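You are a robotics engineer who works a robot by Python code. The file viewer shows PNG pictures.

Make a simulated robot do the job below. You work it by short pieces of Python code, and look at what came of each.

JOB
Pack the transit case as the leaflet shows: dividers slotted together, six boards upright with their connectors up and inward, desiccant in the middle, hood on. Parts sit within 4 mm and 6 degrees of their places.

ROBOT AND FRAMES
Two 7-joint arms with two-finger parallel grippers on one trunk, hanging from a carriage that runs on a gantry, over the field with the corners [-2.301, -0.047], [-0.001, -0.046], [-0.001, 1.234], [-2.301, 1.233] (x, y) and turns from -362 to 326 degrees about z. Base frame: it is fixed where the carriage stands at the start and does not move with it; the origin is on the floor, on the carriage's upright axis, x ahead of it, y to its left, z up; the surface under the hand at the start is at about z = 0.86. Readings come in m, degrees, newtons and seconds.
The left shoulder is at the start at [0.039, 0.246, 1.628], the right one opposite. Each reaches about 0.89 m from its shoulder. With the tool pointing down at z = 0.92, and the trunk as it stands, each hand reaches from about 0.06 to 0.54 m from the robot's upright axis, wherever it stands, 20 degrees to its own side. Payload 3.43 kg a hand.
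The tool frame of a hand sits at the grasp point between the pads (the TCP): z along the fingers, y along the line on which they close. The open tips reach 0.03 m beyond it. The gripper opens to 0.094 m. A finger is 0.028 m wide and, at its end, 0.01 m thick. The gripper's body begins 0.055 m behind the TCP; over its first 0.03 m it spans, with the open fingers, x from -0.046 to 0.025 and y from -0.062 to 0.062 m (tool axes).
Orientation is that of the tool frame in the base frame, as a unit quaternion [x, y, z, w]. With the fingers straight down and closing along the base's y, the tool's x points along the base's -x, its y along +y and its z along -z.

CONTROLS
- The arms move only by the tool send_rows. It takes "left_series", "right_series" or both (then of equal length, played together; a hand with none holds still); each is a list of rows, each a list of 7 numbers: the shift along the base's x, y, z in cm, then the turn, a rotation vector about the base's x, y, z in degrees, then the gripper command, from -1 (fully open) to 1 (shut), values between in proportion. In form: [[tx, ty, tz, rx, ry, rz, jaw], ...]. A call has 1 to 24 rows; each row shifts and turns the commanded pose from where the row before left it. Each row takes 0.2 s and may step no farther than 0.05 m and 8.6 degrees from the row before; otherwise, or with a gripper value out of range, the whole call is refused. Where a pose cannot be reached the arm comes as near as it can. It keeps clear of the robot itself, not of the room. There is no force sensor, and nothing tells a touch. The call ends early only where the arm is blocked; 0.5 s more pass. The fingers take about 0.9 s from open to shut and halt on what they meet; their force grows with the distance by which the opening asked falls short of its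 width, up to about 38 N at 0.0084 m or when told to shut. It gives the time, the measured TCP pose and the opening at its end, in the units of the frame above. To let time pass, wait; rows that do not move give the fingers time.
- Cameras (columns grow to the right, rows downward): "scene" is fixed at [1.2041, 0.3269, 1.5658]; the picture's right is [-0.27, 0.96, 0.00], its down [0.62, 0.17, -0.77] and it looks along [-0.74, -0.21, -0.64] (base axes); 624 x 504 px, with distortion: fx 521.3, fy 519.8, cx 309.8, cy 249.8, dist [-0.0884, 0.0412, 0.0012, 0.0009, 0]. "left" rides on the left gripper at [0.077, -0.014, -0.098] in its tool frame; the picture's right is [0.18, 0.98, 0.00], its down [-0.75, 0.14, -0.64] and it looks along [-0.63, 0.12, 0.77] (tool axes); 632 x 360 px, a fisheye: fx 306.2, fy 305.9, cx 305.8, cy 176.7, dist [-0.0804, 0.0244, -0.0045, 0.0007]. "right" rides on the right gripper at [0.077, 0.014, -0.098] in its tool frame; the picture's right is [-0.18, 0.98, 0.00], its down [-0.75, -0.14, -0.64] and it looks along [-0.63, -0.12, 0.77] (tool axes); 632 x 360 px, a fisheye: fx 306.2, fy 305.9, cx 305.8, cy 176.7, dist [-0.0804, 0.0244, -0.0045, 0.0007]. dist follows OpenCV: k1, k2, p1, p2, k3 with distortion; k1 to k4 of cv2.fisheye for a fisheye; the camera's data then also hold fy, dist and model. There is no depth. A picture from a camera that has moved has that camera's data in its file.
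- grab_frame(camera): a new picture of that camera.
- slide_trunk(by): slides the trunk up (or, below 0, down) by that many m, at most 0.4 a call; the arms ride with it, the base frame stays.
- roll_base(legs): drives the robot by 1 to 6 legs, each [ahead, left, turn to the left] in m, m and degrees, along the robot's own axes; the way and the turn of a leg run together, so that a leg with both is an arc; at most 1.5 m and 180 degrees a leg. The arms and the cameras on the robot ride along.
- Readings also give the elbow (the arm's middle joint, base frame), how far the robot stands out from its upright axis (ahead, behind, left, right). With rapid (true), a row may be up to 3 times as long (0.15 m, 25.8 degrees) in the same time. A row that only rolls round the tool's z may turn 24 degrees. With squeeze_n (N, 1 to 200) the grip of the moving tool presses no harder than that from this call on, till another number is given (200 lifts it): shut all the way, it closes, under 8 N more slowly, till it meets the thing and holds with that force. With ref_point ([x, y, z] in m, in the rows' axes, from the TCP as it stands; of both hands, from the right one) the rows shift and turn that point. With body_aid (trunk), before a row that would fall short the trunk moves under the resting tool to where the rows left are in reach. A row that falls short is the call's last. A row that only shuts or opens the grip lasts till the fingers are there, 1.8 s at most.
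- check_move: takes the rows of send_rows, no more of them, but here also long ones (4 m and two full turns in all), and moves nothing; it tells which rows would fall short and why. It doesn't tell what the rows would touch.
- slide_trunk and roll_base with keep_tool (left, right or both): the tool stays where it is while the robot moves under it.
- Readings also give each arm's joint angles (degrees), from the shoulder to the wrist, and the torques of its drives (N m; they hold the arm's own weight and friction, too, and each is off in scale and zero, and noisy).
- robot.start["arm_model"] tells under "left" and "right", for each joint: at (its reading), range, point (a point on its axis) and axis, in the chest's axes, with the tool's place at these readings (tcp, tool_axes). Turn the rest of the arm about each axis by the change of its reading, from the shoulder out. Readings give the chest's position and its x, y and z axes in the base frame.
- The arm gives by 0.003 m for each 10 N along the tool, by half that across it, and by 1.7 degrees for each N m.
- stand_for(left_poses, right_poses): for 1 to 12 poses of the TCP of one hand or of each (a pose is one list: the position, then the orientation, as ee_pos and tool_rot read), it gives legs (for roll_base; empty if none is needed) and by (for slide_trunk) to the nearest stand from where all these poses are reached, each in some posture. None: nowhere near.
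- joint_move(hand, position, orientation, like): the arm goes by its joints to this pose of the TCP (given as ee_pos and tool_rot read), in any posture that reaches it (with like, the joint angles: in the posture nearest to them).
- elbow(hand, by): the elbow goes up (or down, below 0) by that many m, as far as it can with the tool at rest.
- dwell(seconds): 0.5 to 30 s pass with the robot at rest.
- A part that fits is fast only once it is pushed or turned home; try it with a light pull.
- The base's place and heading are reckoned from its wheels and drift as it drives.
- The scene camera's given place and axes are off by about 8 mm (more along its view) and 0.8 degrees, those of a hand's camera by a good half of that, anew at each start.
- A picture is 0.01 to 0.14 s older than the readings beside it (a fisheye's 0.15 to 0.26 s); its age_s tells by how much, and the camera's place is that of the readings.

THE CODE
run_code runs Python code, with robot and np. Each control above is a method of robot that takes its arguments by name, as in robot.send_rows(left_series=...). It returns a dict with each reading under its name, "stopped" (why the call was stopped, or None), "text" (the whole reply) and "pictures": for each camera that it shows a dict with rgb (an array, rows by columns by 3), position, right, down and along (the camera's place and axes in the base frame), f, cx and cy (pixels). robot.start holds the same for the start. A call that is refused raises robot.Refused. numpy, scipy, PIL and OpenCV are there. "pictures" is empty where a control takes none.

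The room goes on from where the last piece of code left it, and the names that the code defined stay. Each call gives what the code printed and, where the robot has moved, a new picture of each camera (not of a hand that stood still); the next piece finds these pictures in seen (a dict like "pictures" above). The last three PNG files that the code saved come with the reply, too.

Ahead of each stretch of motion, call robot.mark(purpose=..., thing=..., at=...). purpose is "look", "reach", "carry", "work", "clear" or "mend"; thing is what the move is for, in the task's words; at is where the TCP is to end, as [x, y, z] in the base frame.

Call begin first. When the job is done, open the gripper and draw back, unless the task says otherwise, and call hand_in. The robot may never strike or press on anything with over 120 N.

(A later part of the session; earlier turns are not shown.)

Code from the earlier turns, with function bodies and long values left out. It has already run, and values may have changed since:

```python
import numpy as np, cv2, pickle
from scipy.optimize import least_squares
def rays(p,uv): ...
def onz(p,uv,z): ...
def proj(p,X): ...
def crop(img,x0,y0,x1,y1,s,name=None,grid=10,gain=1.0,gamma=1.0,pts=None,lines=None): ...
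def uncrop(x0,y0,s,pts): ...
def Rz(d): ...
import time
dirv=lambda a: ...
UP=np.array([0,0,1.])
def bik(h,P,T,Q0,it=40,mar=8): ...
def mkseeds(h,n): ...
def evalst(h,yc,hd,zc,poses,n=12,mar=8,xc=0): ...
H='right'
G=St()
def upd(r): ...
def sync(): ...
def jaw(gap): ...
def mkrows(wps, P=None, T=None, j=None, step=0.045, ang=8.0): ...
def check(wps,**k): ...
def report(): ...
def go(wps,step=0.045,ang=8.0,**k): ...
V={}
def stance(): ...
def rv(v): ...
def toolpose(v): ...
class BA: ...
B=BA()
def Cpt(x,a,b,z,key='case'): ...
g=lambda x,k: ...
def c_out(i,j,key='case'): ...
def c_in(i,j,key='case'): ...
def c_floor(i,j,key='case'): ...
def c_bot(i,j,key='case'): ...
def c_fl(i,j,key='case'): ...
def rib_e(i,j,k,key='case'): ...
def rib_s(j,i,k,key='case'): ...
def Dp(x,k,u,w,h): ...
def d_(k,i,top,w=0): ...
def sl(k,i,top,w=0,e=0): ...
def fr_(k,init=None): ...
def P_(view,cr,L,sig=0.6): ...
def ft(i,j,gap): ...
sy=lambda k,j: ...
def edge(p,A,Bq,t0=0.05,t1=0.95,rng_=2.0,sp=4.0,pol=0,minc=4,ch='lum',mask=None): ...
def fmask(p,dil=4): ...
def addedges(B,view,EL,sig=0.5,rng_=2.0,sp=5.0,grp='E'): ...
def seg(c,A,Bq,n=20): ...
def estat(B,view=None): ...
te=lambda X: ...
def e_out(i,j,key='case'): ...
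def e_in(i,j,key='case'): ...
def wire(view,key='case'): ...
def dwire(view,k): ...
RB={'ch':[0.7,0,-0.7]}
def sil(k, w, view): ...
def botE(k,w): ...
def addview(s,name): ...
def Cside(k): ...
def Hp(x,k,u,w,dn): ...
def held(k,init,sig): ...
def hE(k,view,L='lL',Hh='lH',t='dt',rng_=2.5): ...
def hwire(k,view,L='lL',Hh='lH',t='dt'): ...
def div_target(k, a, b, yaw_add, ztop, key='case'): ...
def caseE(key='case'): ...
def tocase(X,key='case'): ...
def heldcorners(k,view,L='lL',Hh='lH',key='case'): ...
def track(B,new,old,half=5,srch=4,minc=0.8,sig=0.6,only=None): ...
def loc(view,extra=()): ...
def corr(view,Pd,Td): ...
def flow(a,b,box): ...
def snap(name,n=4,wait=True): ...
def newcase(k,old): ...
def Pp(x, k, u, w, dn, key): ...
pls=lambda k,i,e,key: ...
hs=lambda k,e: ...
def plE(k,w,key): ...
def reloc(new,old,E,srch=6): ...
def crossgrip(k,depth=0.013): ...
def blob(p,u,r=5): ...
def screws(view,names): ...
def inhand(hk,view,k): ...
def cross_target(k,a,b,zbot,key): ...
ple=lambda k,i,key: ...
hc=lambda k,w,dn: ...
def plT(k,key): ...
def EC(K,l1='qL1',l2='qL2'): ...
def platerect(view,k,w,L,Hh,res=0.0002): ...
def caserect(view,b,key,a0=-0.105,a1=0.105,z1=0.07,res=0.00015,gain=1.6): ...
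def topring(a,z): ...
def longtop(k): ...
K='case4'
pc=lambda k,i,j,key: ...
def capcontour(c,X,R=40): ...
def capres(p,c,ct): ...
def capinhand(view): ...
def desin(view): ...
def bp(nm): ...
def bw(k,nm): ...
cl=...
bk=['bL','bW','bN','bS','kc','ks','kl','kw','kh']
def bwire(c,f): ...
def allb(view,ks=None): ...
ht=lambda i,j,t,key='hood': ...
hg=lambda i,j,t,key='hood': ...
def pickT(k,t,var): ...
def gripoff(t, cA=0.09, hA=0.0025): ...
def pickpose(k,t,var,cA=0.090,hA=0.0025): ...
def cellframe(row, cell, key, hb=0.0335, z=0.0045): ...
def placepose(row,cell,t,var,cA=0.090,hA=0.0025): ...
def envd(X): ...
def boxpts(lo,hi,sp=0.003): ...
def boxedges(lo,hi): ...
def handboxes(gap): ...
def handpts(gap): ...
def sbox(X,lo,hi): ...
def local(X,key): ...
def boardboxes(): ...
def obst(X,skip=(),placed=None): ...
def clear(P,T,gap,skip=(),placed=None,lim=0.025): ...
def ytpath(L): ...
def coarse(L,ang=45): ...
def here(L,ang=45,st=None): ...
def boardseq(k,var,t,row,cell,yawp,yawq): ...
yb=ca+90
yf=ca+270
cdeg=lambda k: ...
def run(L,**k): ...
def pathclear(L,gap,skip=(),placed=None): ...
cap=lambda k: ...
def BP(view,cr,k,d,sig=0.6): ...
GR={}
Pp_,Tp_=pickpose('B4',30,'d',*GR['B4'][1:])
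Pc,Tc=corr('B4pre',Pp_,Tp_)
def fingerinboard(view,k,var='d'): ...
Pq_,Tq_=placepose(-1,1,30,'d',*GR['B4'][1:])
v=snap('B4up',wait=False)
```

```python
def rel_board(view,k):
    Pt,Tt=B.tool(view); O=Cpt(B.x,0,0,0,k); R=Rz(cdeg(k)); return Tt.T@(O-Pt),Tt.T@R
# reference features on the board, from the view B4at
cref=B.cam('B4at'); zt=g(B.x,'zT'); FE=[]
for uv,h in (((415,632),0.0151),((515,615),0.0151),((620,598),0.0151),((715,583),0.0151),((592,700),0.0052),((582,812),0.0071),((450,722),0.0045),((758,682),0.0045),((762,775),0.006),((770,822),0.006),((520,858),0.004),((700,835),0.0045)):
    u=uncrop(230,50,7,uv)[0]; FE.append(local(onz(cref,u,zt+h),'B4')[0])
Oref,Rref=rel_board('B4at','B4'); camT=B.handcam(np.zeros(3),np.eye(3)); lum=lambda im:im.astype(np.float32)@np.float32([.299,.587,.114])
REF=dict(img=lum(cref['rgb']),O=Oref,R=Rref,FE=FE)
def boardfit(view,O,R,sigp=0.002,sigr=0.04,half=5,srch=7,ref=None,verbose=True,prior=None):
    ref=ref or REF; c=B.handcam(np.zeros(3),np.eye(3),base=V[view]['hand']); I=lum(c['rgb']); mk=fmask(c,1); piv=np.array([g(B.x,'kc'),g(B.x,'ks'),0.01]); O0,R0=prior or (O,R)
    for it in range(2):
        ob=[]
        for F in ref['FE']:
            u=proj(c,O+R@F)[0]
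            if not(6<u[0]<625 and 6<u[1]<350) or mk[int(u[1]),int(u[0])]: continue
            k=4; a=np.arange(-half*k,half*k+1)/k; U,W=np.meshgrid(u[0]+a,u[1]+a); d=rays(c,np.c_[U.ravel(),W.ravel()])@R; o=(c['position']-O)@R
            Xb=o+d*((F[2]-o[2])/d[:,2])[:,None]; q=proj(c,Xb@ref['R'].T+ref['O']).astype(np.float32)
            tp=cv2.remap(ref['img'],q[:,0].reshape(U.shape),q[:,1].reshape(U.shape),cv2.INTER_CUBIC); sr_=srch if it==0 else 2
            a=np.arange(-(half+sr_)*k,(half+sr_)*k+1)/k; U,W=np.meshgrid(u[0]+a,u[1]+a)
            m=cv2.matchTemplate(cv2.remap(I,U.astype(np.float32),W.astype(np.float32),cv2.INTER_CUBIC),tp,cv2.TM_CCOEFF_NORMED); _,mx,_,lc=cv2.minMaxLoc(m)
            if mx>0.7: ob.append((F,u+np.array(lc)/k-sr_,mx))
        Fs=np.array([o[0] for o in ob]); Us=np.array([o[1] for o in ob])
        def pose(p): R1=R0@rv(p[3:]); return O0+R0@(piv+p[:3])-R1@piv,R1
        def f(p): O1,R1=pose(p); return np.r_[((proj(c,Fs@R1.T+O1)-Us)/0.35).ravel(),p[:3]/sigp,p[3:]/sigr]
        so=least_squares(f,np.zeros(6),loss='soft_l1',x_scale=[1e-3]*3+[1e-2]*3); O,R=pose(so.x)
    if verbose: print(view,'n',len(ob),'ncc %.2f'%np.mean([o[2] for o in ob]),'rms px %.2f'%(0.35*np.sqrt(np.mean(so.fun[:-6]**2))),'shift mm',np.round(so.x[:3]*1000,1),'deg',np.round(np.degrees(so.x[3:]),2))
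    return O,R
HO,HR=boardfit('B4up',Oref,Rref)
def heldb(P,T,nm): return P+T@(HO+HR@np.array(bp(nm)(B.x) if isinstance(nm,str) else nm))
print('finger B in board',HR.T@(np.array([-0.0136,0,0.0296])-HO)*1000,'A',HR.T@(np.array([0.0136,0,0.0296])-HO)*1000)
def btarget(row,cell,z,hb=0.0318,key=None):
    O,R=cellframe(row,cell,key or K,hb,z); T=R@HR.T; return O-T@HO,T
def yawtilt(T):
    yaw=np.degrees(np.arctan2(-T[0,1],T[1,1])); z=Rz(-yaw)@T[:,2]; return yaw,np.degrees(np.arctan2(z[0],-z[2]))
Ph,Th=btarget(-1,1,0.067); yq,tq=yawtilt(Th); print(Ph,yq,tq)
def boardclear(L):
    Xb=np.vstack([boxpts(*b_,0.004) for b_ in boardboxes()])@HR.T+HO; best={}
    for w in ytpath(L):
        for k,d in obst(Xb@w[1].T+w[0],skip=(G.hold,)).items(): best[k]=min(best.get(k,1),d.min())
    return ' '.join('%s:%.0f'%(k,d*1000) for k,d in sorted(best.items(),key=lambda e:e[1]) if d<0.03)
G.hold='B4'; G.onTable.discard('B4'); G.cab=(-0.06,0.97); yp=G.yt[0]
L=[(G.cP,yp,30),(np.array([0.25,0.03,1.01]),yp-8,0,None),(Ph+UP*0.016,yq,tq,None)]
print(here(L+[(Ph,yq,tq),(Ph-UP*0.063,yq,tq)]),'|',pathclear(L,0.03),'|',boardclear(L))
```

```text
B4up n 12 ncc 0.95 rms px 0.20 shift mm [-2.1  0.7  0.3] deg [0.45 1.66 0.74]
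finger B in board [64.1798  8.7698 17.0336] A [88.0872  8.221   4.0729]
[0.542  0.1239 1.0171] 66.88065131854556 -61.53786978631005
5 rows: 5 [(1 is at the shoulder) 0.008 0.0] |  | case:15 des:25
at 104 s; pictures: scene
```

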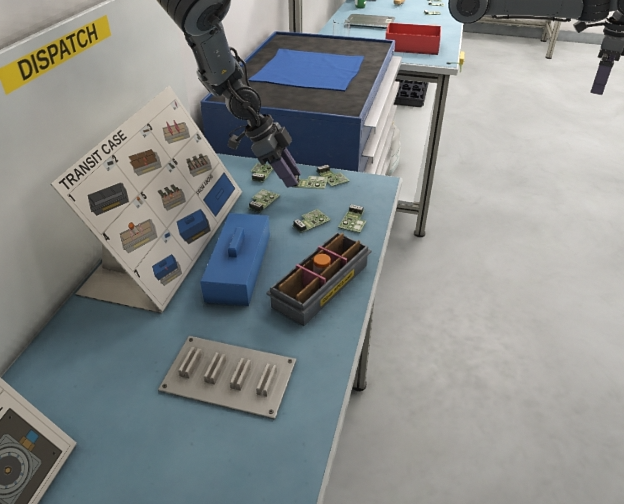

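```python
def full(L,ang=45):
    w=coarse(L,ang); rows,P,T,j=mkrows([(a,b_,None) for a,b_ in w],step=10,ang=179); return robot.check_move(**{H+'_series':rows})['text']
print(full(L+[(Ph,yq,tq),(Ph-UP*0.063,yq,tq)]))
c0,h0=stance()
def sols(P,T,n=60,mar=3,st=None):
    c1,h1=st or stance(); R=Rz(h1); Q,e,pts=bik('right',np.tile(R.T@(P-c1),(n,1)),np.tile(R.T@T,(n,1,1)),mkseeds('right',n),it=40,mar=mar); ok=e<1e-3
    Q=Q[ok]; E=(pts[:,3]@R.T+c1)[ok]; o=np.argsort(Q[:,2]); return Q[o],E[o]
Q,E=sols(Ph-UP*0.063,Th); print(np.round(np.c_[Q,E*1000][::max(1,len(Q)//10)]))
for cell in (1,0,-1):
    Ph_,_=btarget(-1,cell,0.067)
    for mid in ((np.array([0.25,0.03,1.01]),yp-8,0),(np.array([0.40,0.08,1.02]),yp-15,0),(np.array([0.25,0.05,1.02]),yp-15,-30)):
        print(cell,mid[0],mid[2],here([(G.cP,yp,30),mid,(Ph_+UP*0.016,yq,tq),(Ph_,yq,tq),(Ph_-UP*0.068,yq,tq)]))
```

```text
right hand would fall short: row 5 (row 5: joint 3 at its end (1 is at the shoulder); short by 0.008 m and 0.0 degrees; the last pose is in reach with the trunk moved by -0.05 m; with body_aid the robot looks for a place from which the rows are in reach)
[]
1 [0.25 0.03 1.01] 0 5 rows: 5 [(1 is at the shoulder) 0.012 0.0]
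1 [0.4  0.08 1.02] 0 5 rows: 5 [(1 is at the shoulder) 0.011 0.0]
1 [0.25 0.05 1.02] -30 5 rows: 5 [(1 is at the shoulder) 0.011 0.0]
0 [0.25 0.03 1.01] 0 5 rows: ok
0 [0.4  0.08 1.02] 0 5 rows: ok
0 [0.25 0.05 1.02] -30 5 rows: ok
-1 [0.25 0.03 1.01] 0 5 rows: ok
-1 [0.4  0.08 1.02] 0 5 rows: ok
-1 [0.25 0.05 1.02] -30 5 rows: ok
at 104 s; pictures: scene
```

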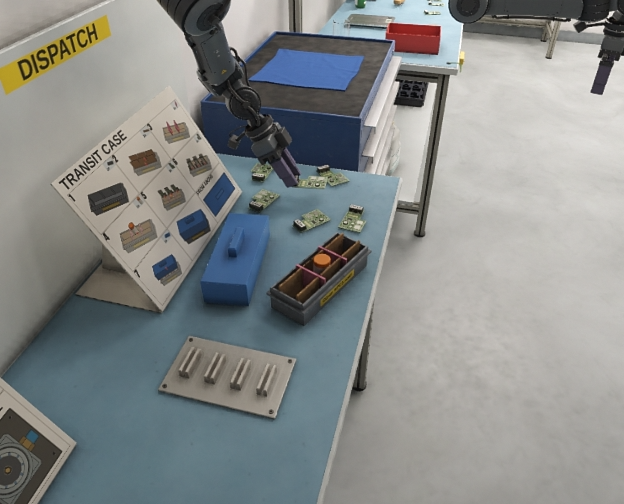

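```python
for zc in (1.575,1.53,1.50):
    for cell in (1,-1):
        Ph_,_=btarget(-1,cell,0.067)
        for dz in (0.016,-0.063):
            Q,E=sols(Ph_+UP*dz,Th,st=(np.r_[c0[:2],zc],h0)); print(zc,cell,dz,len(Q))
            if len(Q): print(np.round(np.c_[Q,E*1000][[0,len(Q)//2,-1]]))
for zc in (1.53,1.50):
    s_=(c0[1],h0,zc,c0[0])
    for cell in (1,0,-1):
        Ph_,_=btarget(-1,cell,0.067); print(zc,cell,here([(G.cP,yp,30),(np.array([0.25,0.03,1.01]),yp-8,0),(Ph_+UP*0.016,yq,tq),(Ph_,yq,tq),(Ph_-UP*0.068,yq,tq)],st=s_))
```

```text
1.575 1 0.016 9
[[  54.   51. -131.   58.  -80.   31.   98.  532.  249. 1421.]
 [  53.   51. -130.   57.  -81.   30.   98.  532.  247. 1420.]
 [  48.   13.  116.   57.   81.   30. -152.  406.  341. 1347.]]
1.575 1 -0.063 2
[[   9.   29.   34.   22.  -69. -109.   36.  437.  166. 1294.]
 [   7.   27.   37.   27.  -66. -112.   33.  426.  158. 1286.]
 [   7.   27.   37.   27.  -66. -112.   33.  426.  158. 1286.]]
1.575 -1 0.016 14
[[  54.   49. -121.   77.  -80.   24.  121.  526.  263. 1420.]
 [  54.   49. -119.   77.  -81.   24.  120.  526.  261. 1419.]
 [  51.   -9.  115.   77.   81.   24. -149.  289.  399. 1353.]]
1.575 -1 -0.063 18
[[  42.   35. -117.   49.  -81.   27.  108.  460.  279. 1346.]
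 [  42.   35. -117.   49.  -81.   27.  108.  460.  279. 1346.]
 [  43.    2.  121.   49.   81.   27. -133.  340.  346. 1317.]]
1.53 1 0.016 16
[[  66.   57. -139.   71.  -80.   29.  103.  556.  240. 1425.]
 [  65.   58. -136.   71.  -81.   28.  102.  557.  237. 1424.]
 [  74.   19.  144.   83.   30.   50.  169.  446.  397. 1418.]]
1.53 1 -0.063 19
[[  46.   43. -129.   43.  -81.   34.   92.  499.  257. 1332.]
 [  46.   43. -129.   43.  -81.   34.   92.  499.  257. 1332.]
 [  54.   20.  141.   57.   56.   50. -164.  440.  339. 1328.]]
1.53 -1 0.016 15
[[  65.   53. -129.   89.  -78.   26.  126.  546.  263. 1419.]
 [  63.   54. -125.   89.  -81.   25.  125.  547.  255. 1414.]
 [  56.  -13.  114.   89.   80.   25. -156.  272.  420. 1331.]]
1.53 -1 -0.063 15
[[  48.   44. -118.   67.  -81.   24.  116.  504.  268. 1344.]
 [  48.   44. -117.   67.  -81.   24.  116.  504.  267. 1344.]
 [  48.   -6.  116.   67.   81.   24. -143.  306.  380. 1292.]]
1.5 1 0.016 20
[[  74.   60. -144.   79.  -81.   29.  105.  567.  233. 1425.]
 [  54.    5.  109.   78.   81.   29. -166.  377.  385. 1297.]
 [  80.   19.  144.   90.   23.   50.  163.  450.  406. 1419.]]
1.5 1 -0.063 14
[[  54.   50. -133.   57.  -79.   32.   98.  529.  252. 1343.]
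 [  52.   50. -129.   56.  -81.   30.   97.  529.  248. 1340.]
 [  48.   13.  117.   56.   81.   30. -151.  408.  338. 1271.]]
1.5 -1 0.016 14
[[  78.   53. -144.   97.  -71.   31.  131.  551.  279. 1430.]
 [  58.  -15.  112.   95.   81.   26. -161.  261.  429. 1314.]
 [  59.  -15.  113.   96.   80.   26. -161.  263.  431. 1317.]]
1.5 -1 -0.063 21
[[  55.   48. -123.   77.  -79.   26.  121.  523.  269. 1345.]
 [  51.   -9.  115.   76.   81.   24. -148.  290.  397. 1276.]
 [  51.   -9.  116.   76.   80.   24. -149.  291.  398. 1277.]]
1.53 1 5 rows: ok
1.53 0 5 rows: ok
1.53 -1 5 rows: ok
1.5 1 5 rows: ok
1.5 0 5 rows: ok
1.5 -1 5 rows: ok
at 104 s; pictures: scene
```

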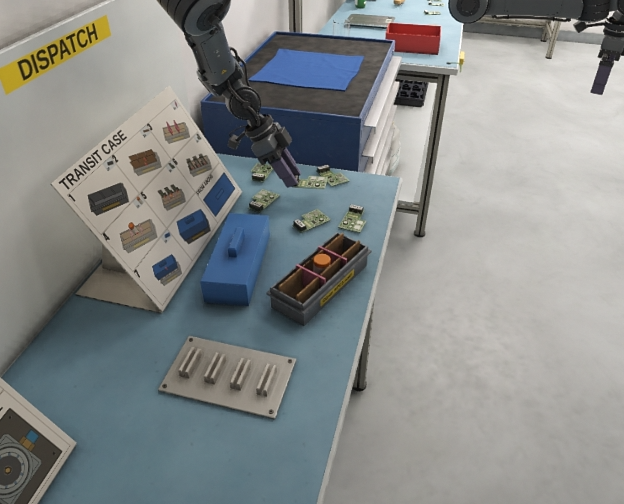

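```python
def posesfor(row,var,t):
    d={}
    for cell in(-1,1):
        P,T=placepose(row,cell,t,var); d['%d%s%d'%(row,var,cell)]=(P,T); d['%d%s%d^'%(row,var,cell)]=(P+UP*0.075,T)
    return d
pb={**posesfor(-1,'d',30),'B6d':pickpose('B6',30,'d'),'B2d':pickpose('B2',22,'d')}
pf={**posesfor(1,'d',30),'B1d':pickpose('B1',30,'d'),'B3d':pickpose('B3',30,'d'),'B5d':pickpose('B5',30,'d')}
def margin(yc,hd,zc,ps):
    out={k:0 for k in ps}
    for mar in (10,20,30):
        sub={k:ps[k] for k in ps if out[k]>=mar-10}
        if not sub: break
        o=evalst('right',yc,hd,zc,sub,n=10,mar=mar)
        for k,q in o.items():
            if len(q): out[k]=mar
    return out
res=[]; t0=time.time()
for hd in (15,30,45,60,75):
    for yc in (0.3,0.38,0.46,0.54):
        for zc in (1.45,1.52,1.58):
            m=margin(yc,hd,zc,pb); res.append((-min(list(m.values())[:4]),-sum(m.values()),yc,hd,zc,list(m.values())))
for x_ in sorted(res)[:16]: print(x_)
print('front here',margin(0.1715,h0,1.575,pf),time.time()-t0)
```

```text
(-30, -130, 0.54, 75, 1.45, [30, 30, 30, 30, 10, 0])
(-20, -130, 0.46, 75, 1.52, [30, 20, 30, 20, 20, 10])
(-20, -110, 0.38, 75, 1.58, [20, 20, 20, 20, 20, 10])
(-20, -110, 0.54, 60, 1.58, [20, 20, 30, 20, 20, 0])
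(-20, -100, 0.46, 75, 1.58, [20, 20, 30, 20, 10, 0])
(-20, -80, 0.46, 75, 1.45, [20, 20, 20, 20, 0, 0])
(-10, -110, 0.54, 75, 1.58, [30, 10, 30, 30, 10, 0])
(-10, -100, 0.54, 30, 1.58, [10, 10, 20, 10, 30, 20])
(-10, -90, 0.3, 75, 1.58, [20, 10, 20, 10, 20, 10])
(-10, -90, 0.54, 45, 1.58, [10, 10, 30, 10, 20, 10])
(-10, -80, 0.38, 75, 1.52, [20, 10, 20, 10, 10, 10])
(-10, -80, 0.46, 60, 1.58, [20, 10, 20, 10, 10, 10])
(-10, -80, 0.54, 30, 1.52, [10, 10, 10, 10, 20, 20])
(-10, -80, 0.54, 60, 1.52, [20, 10, 20, 10, 10, 10])
(-10, -70, 0.54, 45, 1.52, [10, 10, 10, 20, 10, 10])
(-10, -70, 0.54, 75, 1.52, [10, 10, 30, 10, 10, 0])
front here {'1d-1': 20, '1d-1^': 10, '1d1': 20, '1d1^': 10, 'B1d': 30, 'B3d': 30, 'B5d': 30} 13.259746313095093
at 104 s; pictures: none, as the robot has not moved
```

```python
def margtest(cell,row=-1):
    Ph_,_=btarget(row,cell,0.067); y_=yb if row<0 else yf
    return [(Ph_+UP*0.016,y_,tq),(Ph_,y_,tq-10),(Ph_-UP*0.08,y_,tq-10),(Ph_-UP*0.06,y_,tq),(Ph_,y_,tq)]
for yc,zc in ((0.30,1.575),(0.30,1.53),(0.39,1.575),(0.39,1.54),(0.45,1.54)):
    s_=(yc,h0,zc,c0[0]); sh=np.array([0,yc-c0[1],zc-c0[2]])
    a=here([(G.cP+sh,yp,30),(np.array([0.3,0.16,1.02]),yp-8,0)]+margtest(1),st=s_)
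    b_=here([(G.cP+sh,yp,30),(np.array([0.3,0.16,1.02]),yp-8,0)]+margtest(1)[:1]+[(np.array([0.35,0.17,1.02]),30,-10)]+boardseq('B6','d',30,-1,0,cdeg('B6')-180,yb),ang=60,st=s_)
    c_=here([(G.cP+sh,yp,30),(np.array([0.3,0.16,1.02]),yp-8,0)]+margtest(0)[:1]+[(np.array([0.25,0.12,1.02]),55,-10)]+boardseq('B2','d',15,-1,-1,cdeg('B2')+180,yb),ang=60,st=s_)
    d_2=here([(G.cP+sh,yp,30),(np.array([0.3,0.16,1.02]),yp-8,0)]+margtest(0)[:1]+[(np.array([0.3,0.12,1.02]),150,-10)]+boardseq('B2','u',22,-1,-1,cdeg('B2')+360,yf),ang=60,st=s_)
    print(yc,zc,a,'| B6',b_,'| B2d',c_,'| B2u',d_2)
for var,t in (('d',10),('d',15),('d',20),('u',22),('u',28)): print(var,t,clear(*pickpose('B2',t,var,0.087,0.004),0.046,skip=('B2',),lim=0.03),'||',clear(*placepose(-1,-1,t,var,0.087,0.004),0.04,skip=cl,placed=[(-1,0)]))
```

```text
0.3 1.575 7 rows: 5 [(1 is at the shoulder) 0.038 0.0] | B6 12 rows: ok | B2d 11 rows: ok | B2u 13 rows: ok
0.3 1.53 7 rows: ok | B6 12 rows: 6 [(1 is at the shoulder) 0.07 23.0] | B2d 11 rows: ok | B2u 13 rows: ok
0.39 1.575 7 rows: 5 [(1 is at the shoulder) 0.021 0.0] | B6 12 rows: ok | B2d 11 rows: ok | B2u 13 rows: 8 [ meet the robot's body 0.036 0.0]
0.39 1.54 7 rows: ok | B6 12 rows: ok | B2d 11 rows: ok | B2u 13 rows: ok
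0.45 1.54 7 rows: ok | B6 12 rows: ok | B2d 11 rows: ok | B2u 13 rows: 8 [(1 is at the shoulder) 0.008 0.0]
d 10 tip/table:4 cam/cabinet:10 fin/table:24 || tip/case:2 fin/case:5 fin/des:7 tip/des:14 tip/p-10:14 fin/p-10:19 mot/case:21
d 15 cam/cabinet:-1 tip/table:4 fin/table:24 || tip/case:2 fin/case:7 fin/des:7 tip/des:14 tip/p-10:15 fin/p-10:20
d 20 cam/cabinet:-9 tip/table:4 fin/table:23 bod/cabinet:27 || tip/case:3 fin/des:8 fin/case:10 tip/des:14 tip/p-10:16 fin/p-10:20
u 22 tip/table:4 fin/table:23 bod/cabinet:23 || tip/case:3 fin/des:8 fin/case:11 tip/des:14 tip/p-10:16 fin/p-10:20
u 28 tip/table:4 bod/cabinet:13 fin/table:22 rai/cabinet:24 fla/cabinet:26 mot/cabinet:28 || tip/case:5 fin/des:10 fin/case:14 tip/des:15 tip/p-10:18 fin/p-10:21
at 104 s; pictures: scene
```

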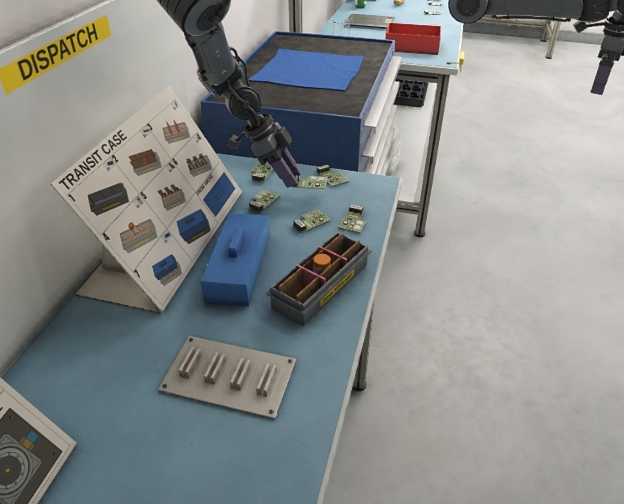

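```python
L=[(G.cP,yp,30),(np.array([0.215,-0.005,1.045]),yp-6,-5,None,0.03)]
print(here(L),boardclear(L))
run(L)
c0,h0=stance(); dxy=np.array([-0.003,0.39-c0[1],0]); leg=Rz(-h0)@dxy; Pb=G.P.copy(); Tb=G.T.copy()
r1=robot.roll_base(legs=[[float(leg[0]),float(leg[1]),0.0]]); print(r1['stopped'])
r1=robot.slide_trunk(by=-0.035); upd(r1); c1,h1=stance(); print(c0,h0,c1,h1)
G.cP=G.cP+(G.P-Pb); G.cT=Rz(h1-h0)@G.cT; report()
v=snap('S2a',wait=False)
HO,HR=boardfit('S2a',HO,HR)
crop(v['hand']['rgb'],0,0,632,280,2,'a.png',grid=20,lines=allb('S2a',['B6','B5'])+wire('S2a',K))
```

```text
1 rows: ok 
t 105.3 stopped None P [ 0.2165 -0.0055  1.044 ] err mm [ 1.5 -0.5 -1. ] deg [-0.11  0.04 -0.03] gap 0.03 q [-45.3  61.9 -73.2 126.4  44.5 -52.4  29.7] elbow [0.4877, -0.0512, 1.4376] tau [-10.06, 6.35, -3.45, 4.59, -0.27, -0.04, -0.06]
None
[-0.001   0.1714  1.5744] 74.6393550726586 [-0.0045  0.3903  1.5387] 74.81724344908616
t 108.2 stopped None P [0.2143 0.2147 1.0113] err mm [ 1.5 -0.5 -1. ] deg [ 0.06  0.04 -0.05] gap 0.03 q [-45.3  61.9 -73.1 126.3  44.4 -52.2  29.8] elbow [0.484, 0.1712, 1.3994] tau [-9.98, 5.99, -3.32, 4.36, -0.36, -0.1, 0.06]
S2a n 12 ncc 0.92 rms px 0.37 shift mm [-1.   0.2 -0.5] deg [-0.4   0.05 -0.19]
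at 108 s; pictures: scene, right, left, a.png
```

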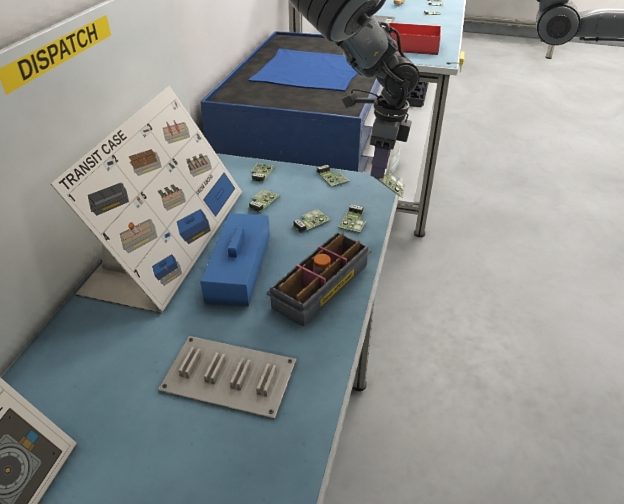

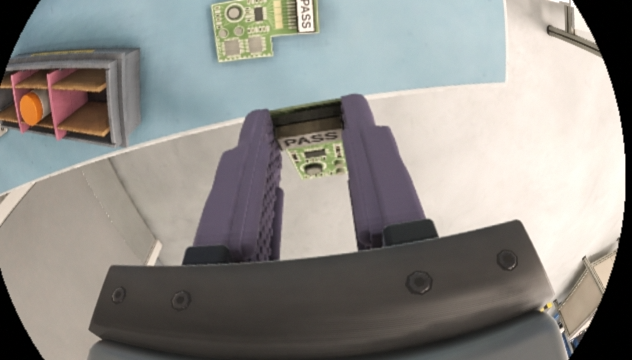

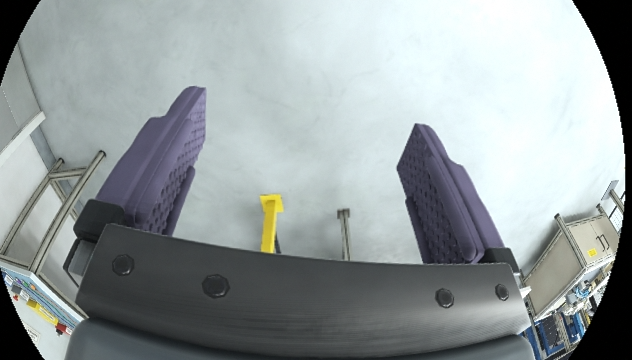

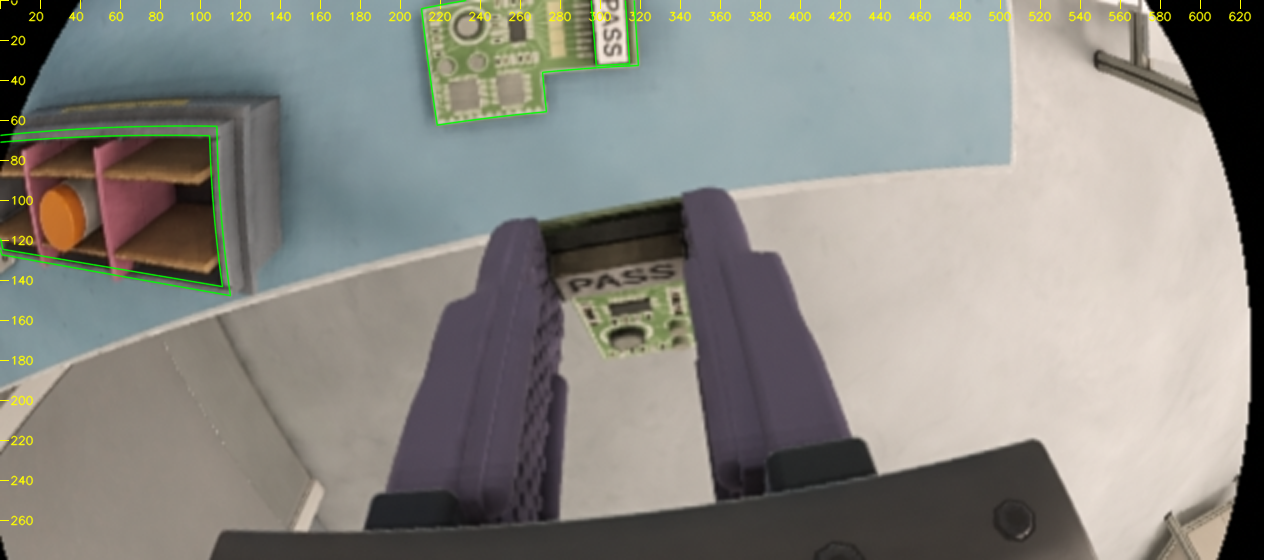

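```python
def addview(s,name):
    s.tp[name]=toolpose(V[name]); s.add('d_'+name,np.zeros(6),[0.0015,0.0015,0.001]+list(np.radians([0.15,0.15,0.3])))
BA.addview=addview
Ph,Th=btarget(-1,1,0.067); yq,tq=yawtilt(Th); print(Ph,yq,tq)
L=[(G.cP,yawtilt(G.cT)[0],yawtilt(G.cT)[1]),(Ph+UP*0.018,yq,tq,None,0.036)]
print(here(L+[(Ph,yq,tq),(Ph-UP*0.068,yq,tq)]),'|',pathclear(L,0.03),'|',boardclear(L))
w=ytpath(L); w[-1]=(w[-1][0],Th,None); w+=[(Ph,Th,None,0.006)]
r=check(w)
if 'every row' in r['text']:
    go(w); v=snap('B4hov'); HO,HR=boardfit('B4hov',HO,HR)
    def heldwire(view):
        c=B.handcam(np.zeros(3),np.eye(3),base=V[view]['hand']); return bwire(c,lambda n:(lambda x:HO+HR@np.array(bp(n)(x))))
    crop(v['hand']['rgb'],200,60,560,280,4,'a.png',grid=20,gamma=0.8,lines=wire('B4hov',K)+heldwire('B4hov'))
    crop(v['hand']['rgb'],200,60,560,280,4,'b.png',grid=20,gamma=0.8)
```

```text
[0.5419 0.1245 1.018 ] 67.28469593556044 -61.58750437419663
4 rows: ok |  | des:2 case:7
13 rows: every row is in reach
t 111.3 stopped None P [0.5425 0.1249 1.0162] err mm [ 0.6  0.4 -1.8] deg [-0.11  0.12 -0.09] gap 0.0298 q [ -9.7  71.6 -58.   66.1 -82.1  -2.3  85. ] elbow [0.5425, 0.2777, 1.4048] tau [-2.72, 18.65, 1.86, -1.39, -2.27, -0.15, 0.02]
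B4hov n 8 ncc 0.93 rms px 0.37 shift mm [ 0.8 -0.2  0.4] deg [ 0.3  -0.02 -0.19]
at 112 s; pictures: scene, right, a.png, b.png
```

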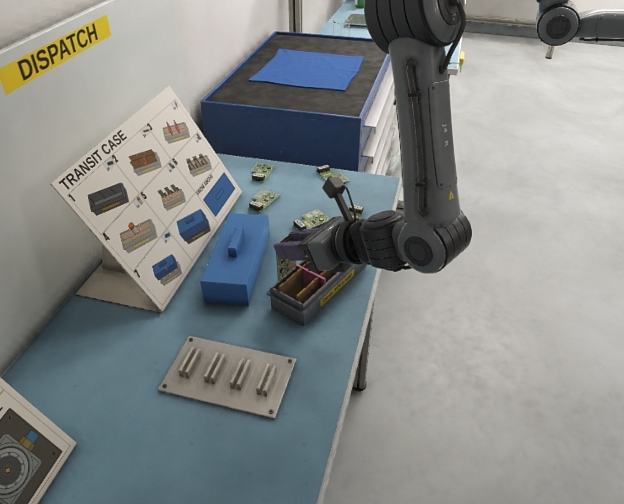

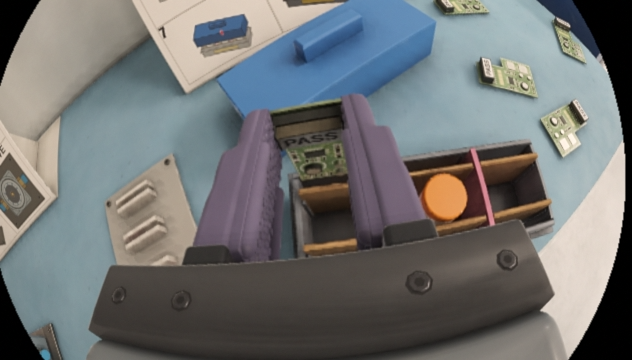

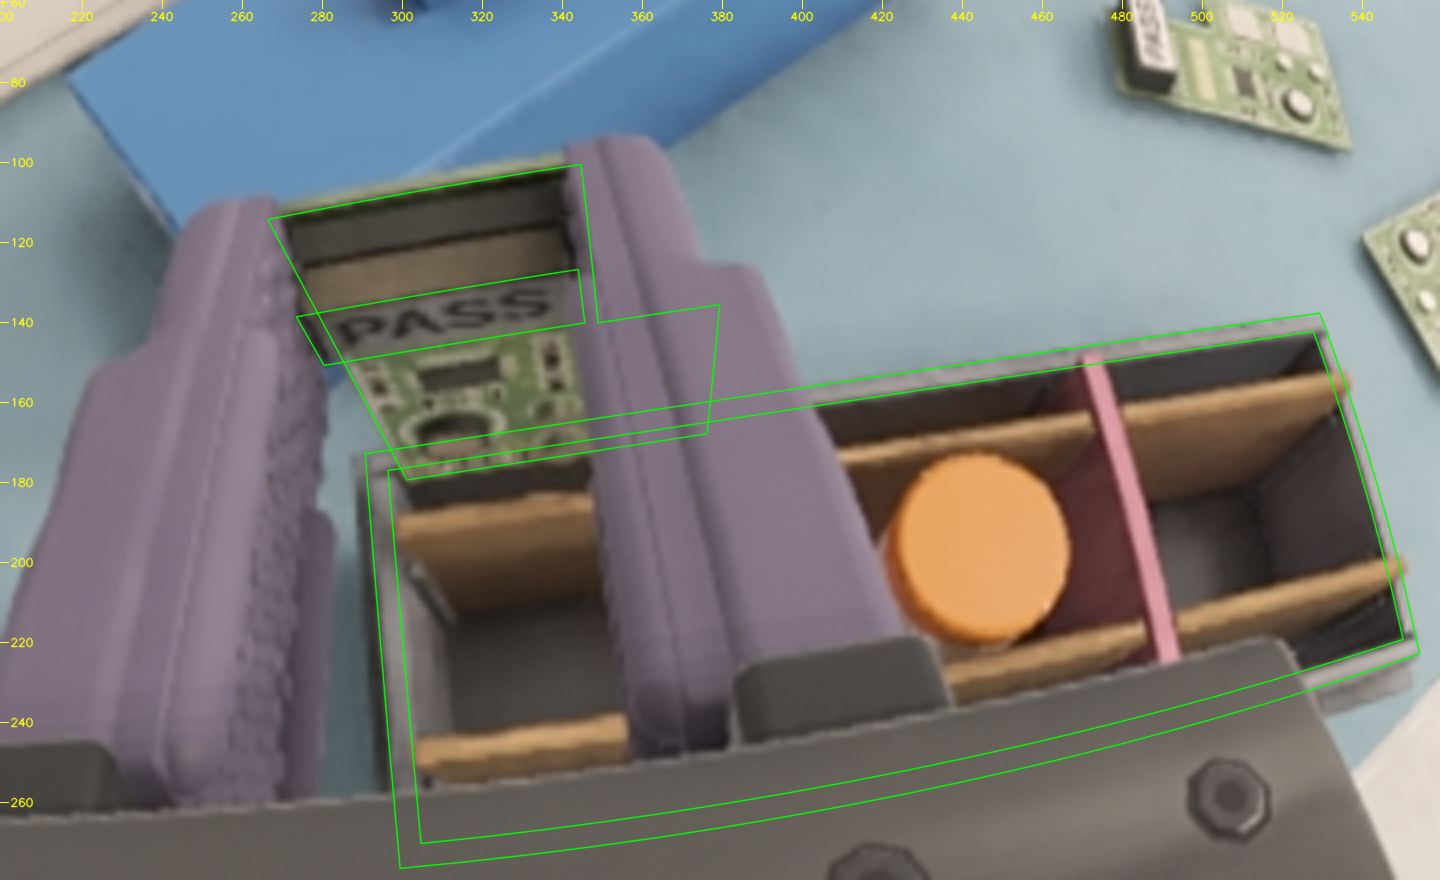

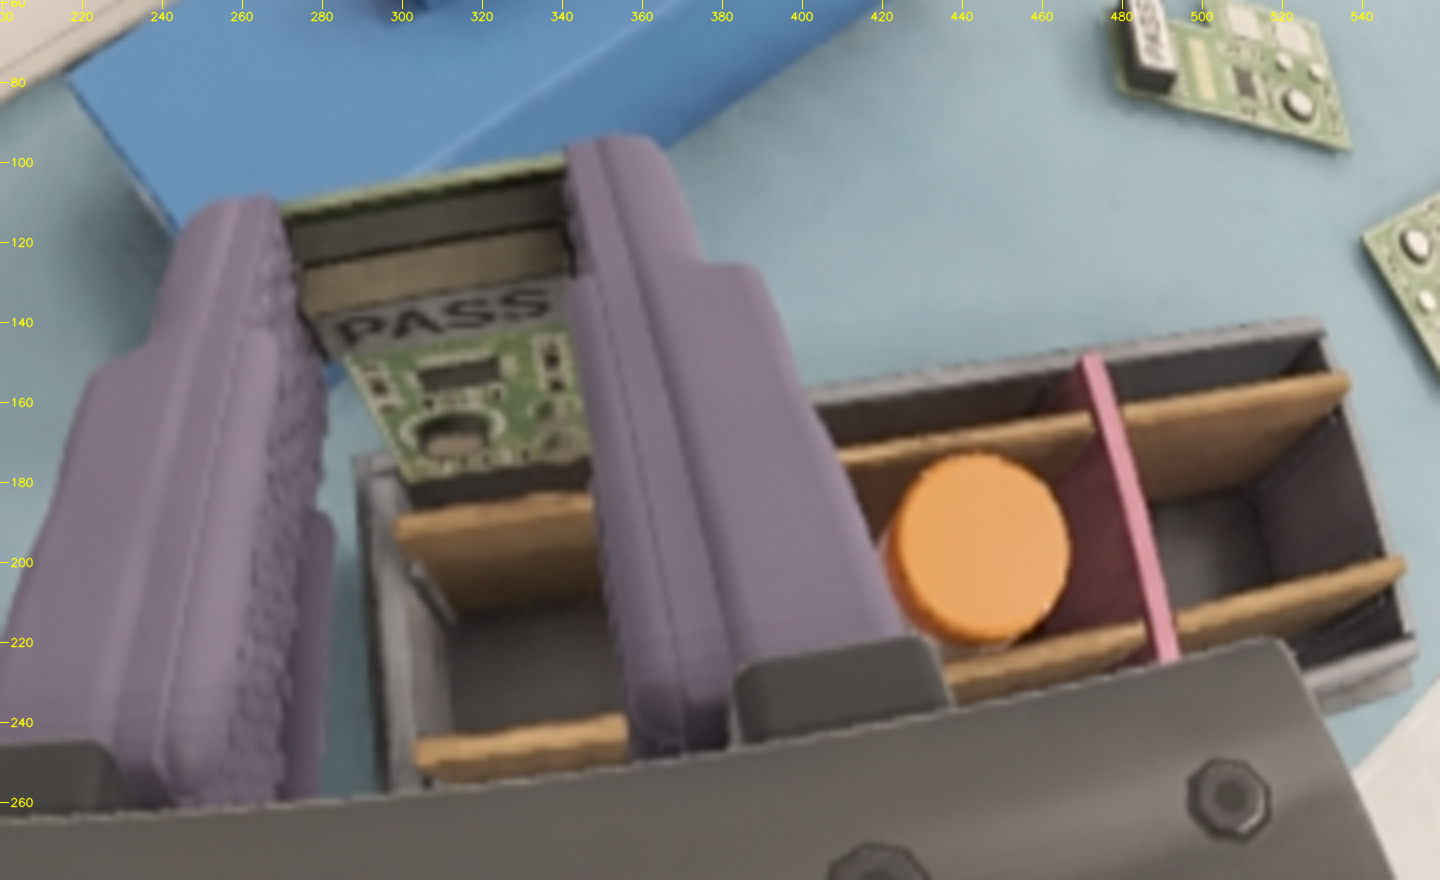

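```python
newcase('case5','case4'); K='case5'
P_('B4hov',(200,60,4),[(c_out(-1,-1,K),(1322,318)),(c_out(-1,1,K),(1418,655)),(c_out(1,-1,K),(360,458)),(ple('rL1',-1,K),(1350,381)),(ple('rL2',-1,K),(1404,566)),(ple('rL1',1,K),(395,528)),(ple('rL2',1,K),(414,754)),(pc('pC1',1,-1,K),(1082,354)),(pc('pC1',-1,-1,K),(1101,351)),
   (ht(1,-1,1),(68,77)),(bw('B5','w+'),(1351,150)),(bw('B5','n+'),(1115,90)),(cap('B5'),(1300,102)),(bw('B6','w+'),(1362,240)),(cap('B6'),(1416,241))],0.7)
screws('B4hov',['snb','sfb'])
loc('B4hov',[K])
def plEdge(k,w,key,t0=.05,t1=.95): return (k+'t%d%.1f'%(w,t0),lambda x:Pp(x,k,-g(x,'lL'),w*g(x,'dt')/2,0,key),lambda x:Pp(x,k,g(x,'lL'),w*g(x,'dt')/2,0,key),{**RB,'t0':t0,'t1':t1})
def EB(K,row):
    j=row; kk='rL1' if row<0 else 'rL2'
    return [('wi',c_in(-1,j,K),c_in(1,j,K)),('wo',c_out(-1,j,K),c_out(1,j,K),RB),plEdge(kk,j,K),('no',e_out(-1,1,K),e_out(-1,-1,K),{**RB,'t0':.15,'t1':.9})]
def Ebmask(E,view):
    return E
addedges(B,'B4hov',[(n,a,b_,{**(kw[0] if kw else {}),'t1':0.55}) if n!='no' else (n,a,b_,kw[0]) for n,a,b_,*kw in EB(K,-1)]+[plEdge('rL1',-1,K,0.82,0.97)]); loc('B4hov',[K]); B.show(['d_B4hov',K,'case4']); estat(B,'B4hov')
def boardincase(view,key=None):
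    Pt,Tt=B.tool(view); W=g(B.x,'bW')/2
    out=np.array([tocase(heldb(Pt,Tt,p),key or K) for p in ((0,W,0.0035),(0,-W,0.0035),(g(B.x,'bL'),W,0.0035))])*1000; print('PCB corners (bottom +s, bottom -s, top +s):',np.round(out,1).tolist()); return out
boardincase('B4hov')
def desfit(view):
    c=B.cam(view); X=Cpt(B.x,*G.des,0.070,K); ct=capcontour(c,X,45)
    so=least_squares(lambda p:capres([p[0],p[1],X[2],0.0154,0.0096],c,ct),X[:2],loss='soft_l1',x_scale=0.001); d=tocase(np.r_[so.x,0],K)[:2]; print('desiccant at',np.round(d*1000,1),'rms',so.fun.std().round(2)); return d
desfit('B4hov'); desfit('scene_S2a')
```

```text
snb [166.2 162.1] [ 0.3 -0.4]
sfb [107.9 204. ] [ 0.3 -0.3]
d_B4hov [-0.1  0.1  0.2  1.  -0.4  1. ] +- [0.6 0.5 0.3 2.1 1.8 1.4]
case5 [ 469.3  149.4 -394.7] +- [0.5 0.3 1.7]
case4 [ 469.6  149.  -395.5] +- 
B4hov E:wi 21 mean 0.37 sd 0.12
B4hov E:wo 22 mean 0.03 sd 0.22
B4hov E:rL1t-10.1 21 mean 0.09 sd 0.15
B4hov E:no 14 mean 0.02 sd 0.64
B4hov E:rL1t-10.8 8 mean -0.10 sd 0.35
PCB corners (bottom +s, bottom -s, top +s): [[95.1, -26.8, 66.3], [43.2, -27.1, 66.1], [94.9, -26.7, 149.9]]
desiccant at [-0.6  0.9] rms 0.6
desiccant at [-2.  -0.3] rms 0.45
at 112 s; pictures: none, as the robot has not moved
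```

```python
ca=np.degrees(B.x[K][2]); ua=dirv(ca); ub=dirv(ca+90)
Pd,Td=btarget(-1,1,0.0645,0.0319); Pc,Tc=corr('B4hov',Pd,Td); print((Pc-G.cP)*1000)
go([(Pc,Tc,None),(Pc-UP*0.02,None,None,0.005)]); v=snap('B4in')
HO2,HR2=boardfit('B4in',HO,HR,sigp=0.0005)
EBb=[(n,a,b_,{**(kw[0] if kw else {}),'t1':0.55}) if n!='no' else (n,a,b_,kw[0]) for n,a,b_,*kw in EB(K,-1)]+[plEdge('rL1',-1,K,0.82,0.97)]
reloc('B4in','B4hov',EBb); boardincase('B4in')
crop(v['hand']['rgb'],200,60,560,280,4,'b.png',grid=20,gamma=0.8)
```

```text
[-1.3511 -1.2368 -1.6622]
t 113.2 stopped None P [0.5413 0.1224 0.9953] err mm [ 0.8 -0.9 -1.1] deg [-0.31  0.05 -0.1 ] gap 0.0298 q [ -2.5  68.2 -68.1  60.3 -79.4   0.5  83.8] elbow [0.5361, 0.2918, 1.3857] tau [-2.38, 19.17, 1.29, -2.06, -2.22, -0.17, 0.07]
B4in n 8 ncc 0.92 rms px 0.62 shift mm [-0. -0. -0.] deg [-0.18 -0.16 -0.16]
tracked 14 [-0.98 -0.27  0.97]
d_B4in [-0.   0.1  0.6  3.6  0.2 -2.1] +- [0.3 0.2 0.3 1.9 1.5 0.9]
PCB corners (bottom +s, bottom -s, top +s): [[94.3, -30.0, 45.1], [42.5, -29.8, 45.0], [94.2, -30.1, 128.7]]
at 114 s; pictures: scene, right, b.png
```

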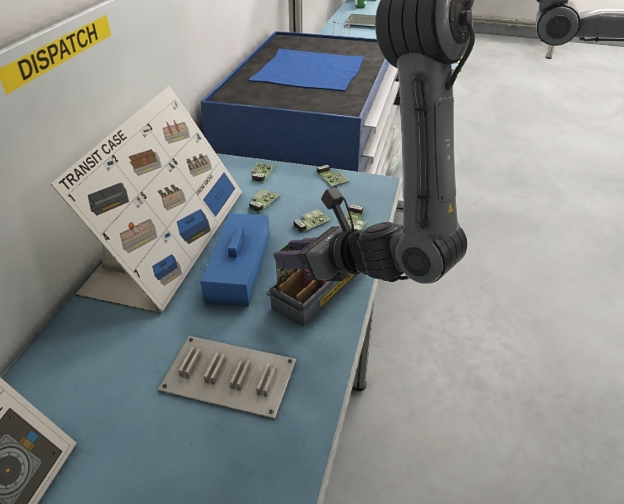

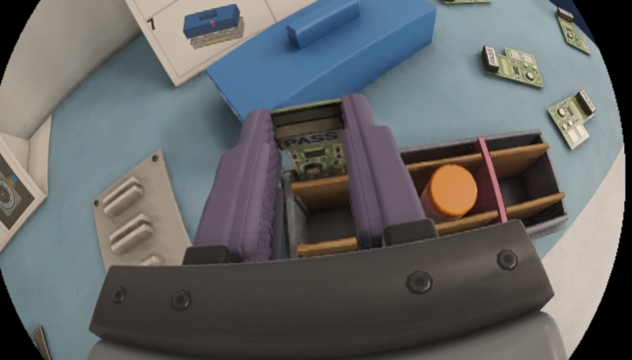

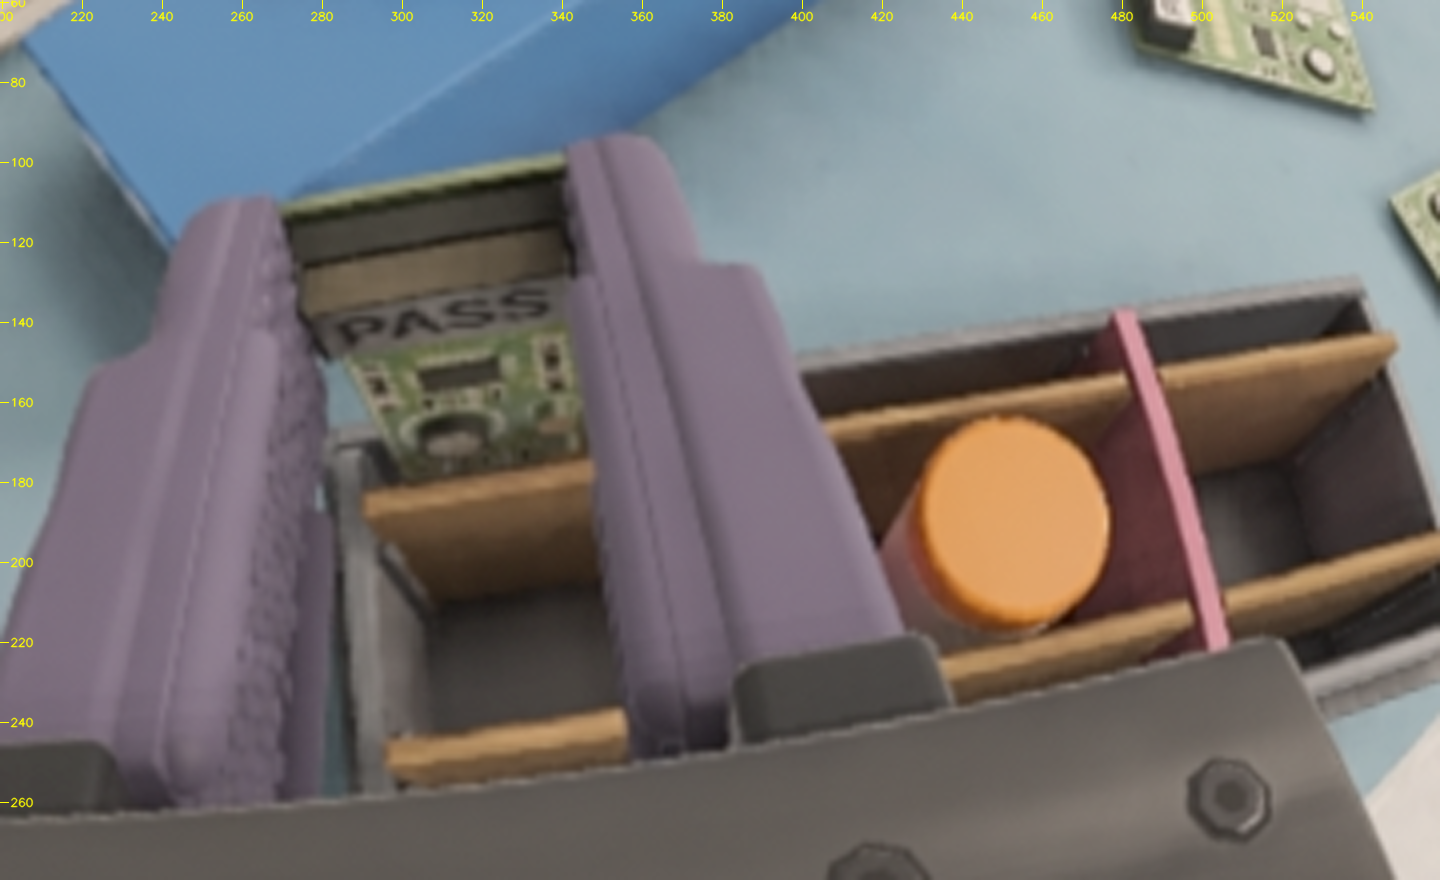

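```python
P1=G.cP+ub*0.0016
go([(P1-UP*0.008,None,None,0.008),(P1-UP*0.037,None,None,0.008)]); v=snap('B4low')
reloc('B4low','B4hov',EBb); o_=boardincase('B4low')
print('slip',flow(V['B4hov']['hand']['rgb'],v['hand']['rgb'],(280,108,338,146)))
crop(v['hand']['rgb'],200,60,560,280,4,'b.png',grid=20,gamma=0.8)
```

```text
t 115.3 stopped None P [0.5408 0.1243 0.9599] err mm [-0.4 -0.5  0.5] deg [-0.22 -0.09 -0.12] gap 0.0298 q [  5.   60.8 -79.2  48.2 -76.6   4.6  80.6] elbow [0.5189, 0.3121, 1.3464] tau [-1.67, 17.65, 0.9, -2.86, -2.21, -0.15, -0.02]
tracked 13 [-0.19 -1.12  0.94]
d_B4low [ 1.1  0.  -0.7  3.8  1.2 -2.9] +- [0.4 0.2 0.3 1.9 1.4 1. ]
PCB corners (bottom +s, bottom -s, top +s): [[94.4, -29.0, 8.7], [42.6, -28.7, 8.6], [94.4, -29.2, 92.2]]
slip (array([ 0.15, -0.13], dtype=float32), 0.862)
at 116 s; pictures: scene, right, b.png
```

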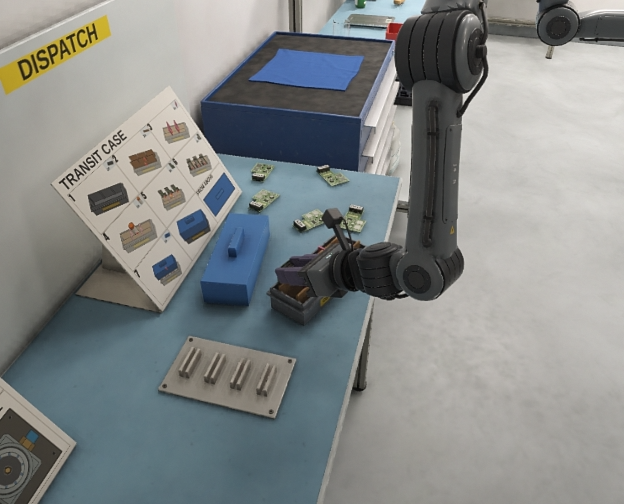

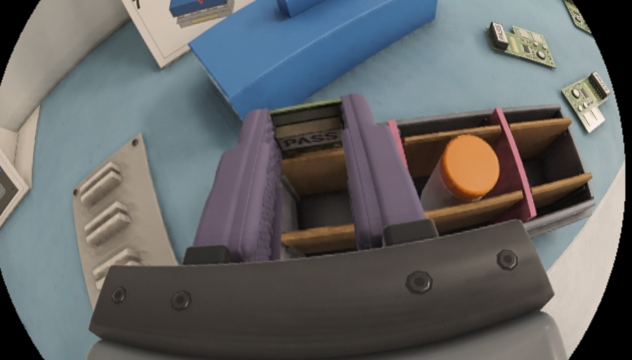

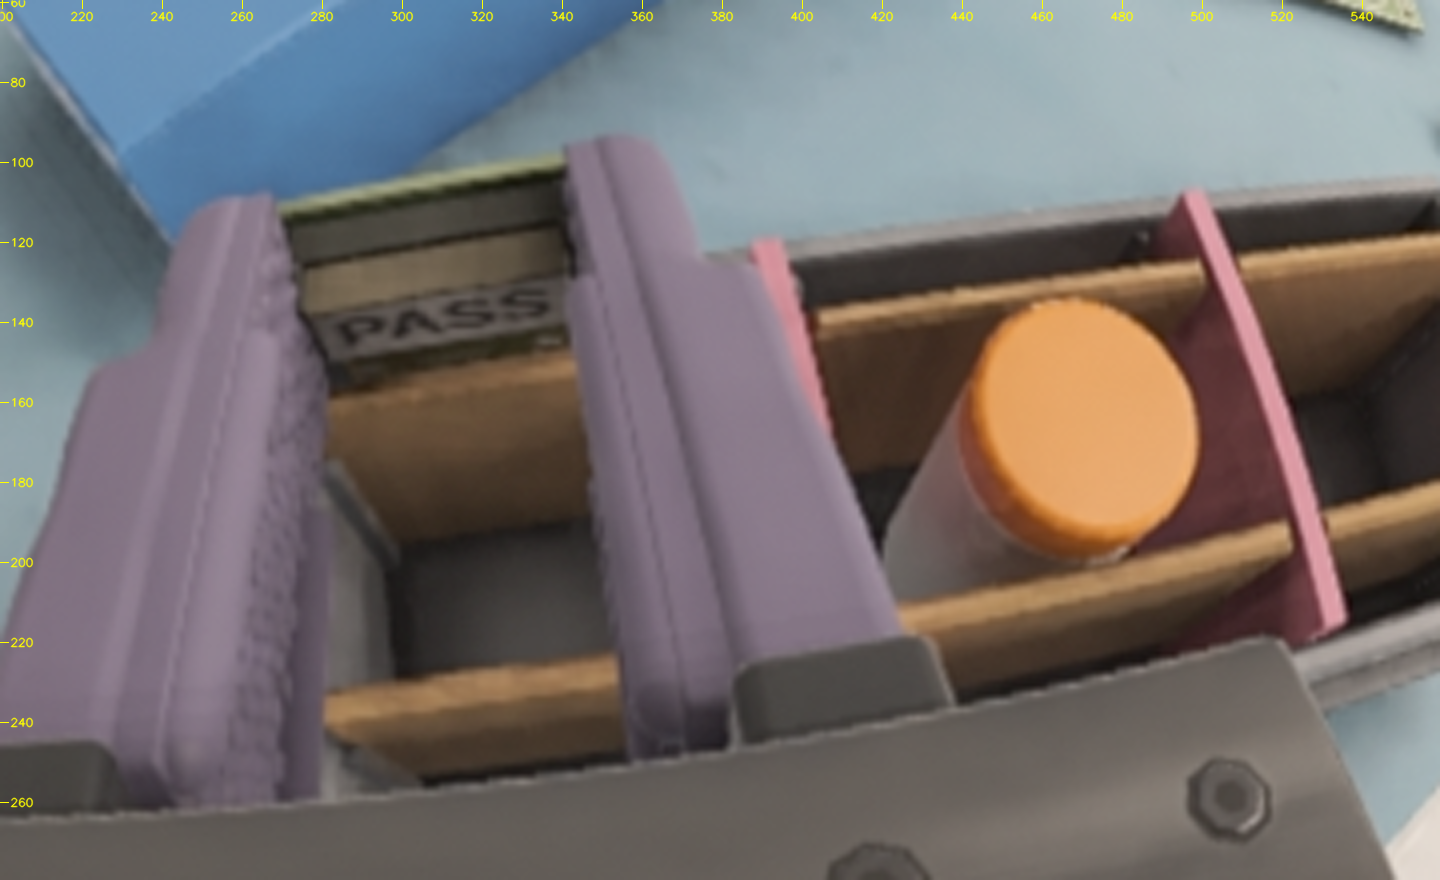

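```python
P1=G.cP+ub*0.0007-UP*0.005
go([(P1,None,None,0.0025)]); v=snap('B4home'); reloc('B4home','B4low',EBb); boardincase('B4home')
robot.mark(purpose='clear',thing='board',at=list(map(float,G.P+UP*0.04)))
go([(None,None,jaw(0.040))]); v=snap('B4rel'); reloc('B4rel','B4low',EBb)
crop(V['B4home']['hand']['rgb'],240,85,400,175,8,'a.png',gamma=0.8)
crop(v['hand']['rgb'],240,85,400,175,8,'b.png',gamma=0.8)
```

```text
t 116.6 stopped None P [0.5425 0.125  0.9528] err mm [ 1.1 -0.4 -1.6] deg [-0.33 -0.04 -0.23] gap 0.0298 q [  5.6  59.2 -79.8  45.3 -76.8   4.9  79.4] elbow [0.5128, 0.3178, 1.3402] tau [-0.48, 16.14, 0.27, -2.85, -2.01, 0.06, -0.06]
tracked 13 [-0.4  -0.02  0.98]
d_B4home [ 0.8 -0.7  1.   4.  -0.3 -5.8] +- [0.4 0.2 0.3 1.9 1.4 1. ]
PCB corners (bottom +s, bottom -s, top +s): [[94.9, -28.3, 3.5], [43.0, -27.8, 3.5], [94.9, -28.2, 87.1]]
t 117.9 stopped None P [0.5431 0.1252 0.9519] err mm [ 1.7 -0.2 -2.5] deg [ 0.15  0.28 -0.18] gap 0.04 q [  5.6  59.2 -79.8  45.1 -76.5   5.2  78.9] elbow [0.5163, 0.316, 1.3396] tau [-1.55, 17.68, 0.85, -2.75, -2.12, -0.17, 0.07]
tracked 13 [-0.56  0.75  0.98]
d_B4rel [ 0.5 -0.9  0.9  4.4  1.6 -3. ] +- [0.4 0.2 0.3 1.9 1.4 1.1]
at 118 s; pictures: scene, right, a.png, b.png
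```

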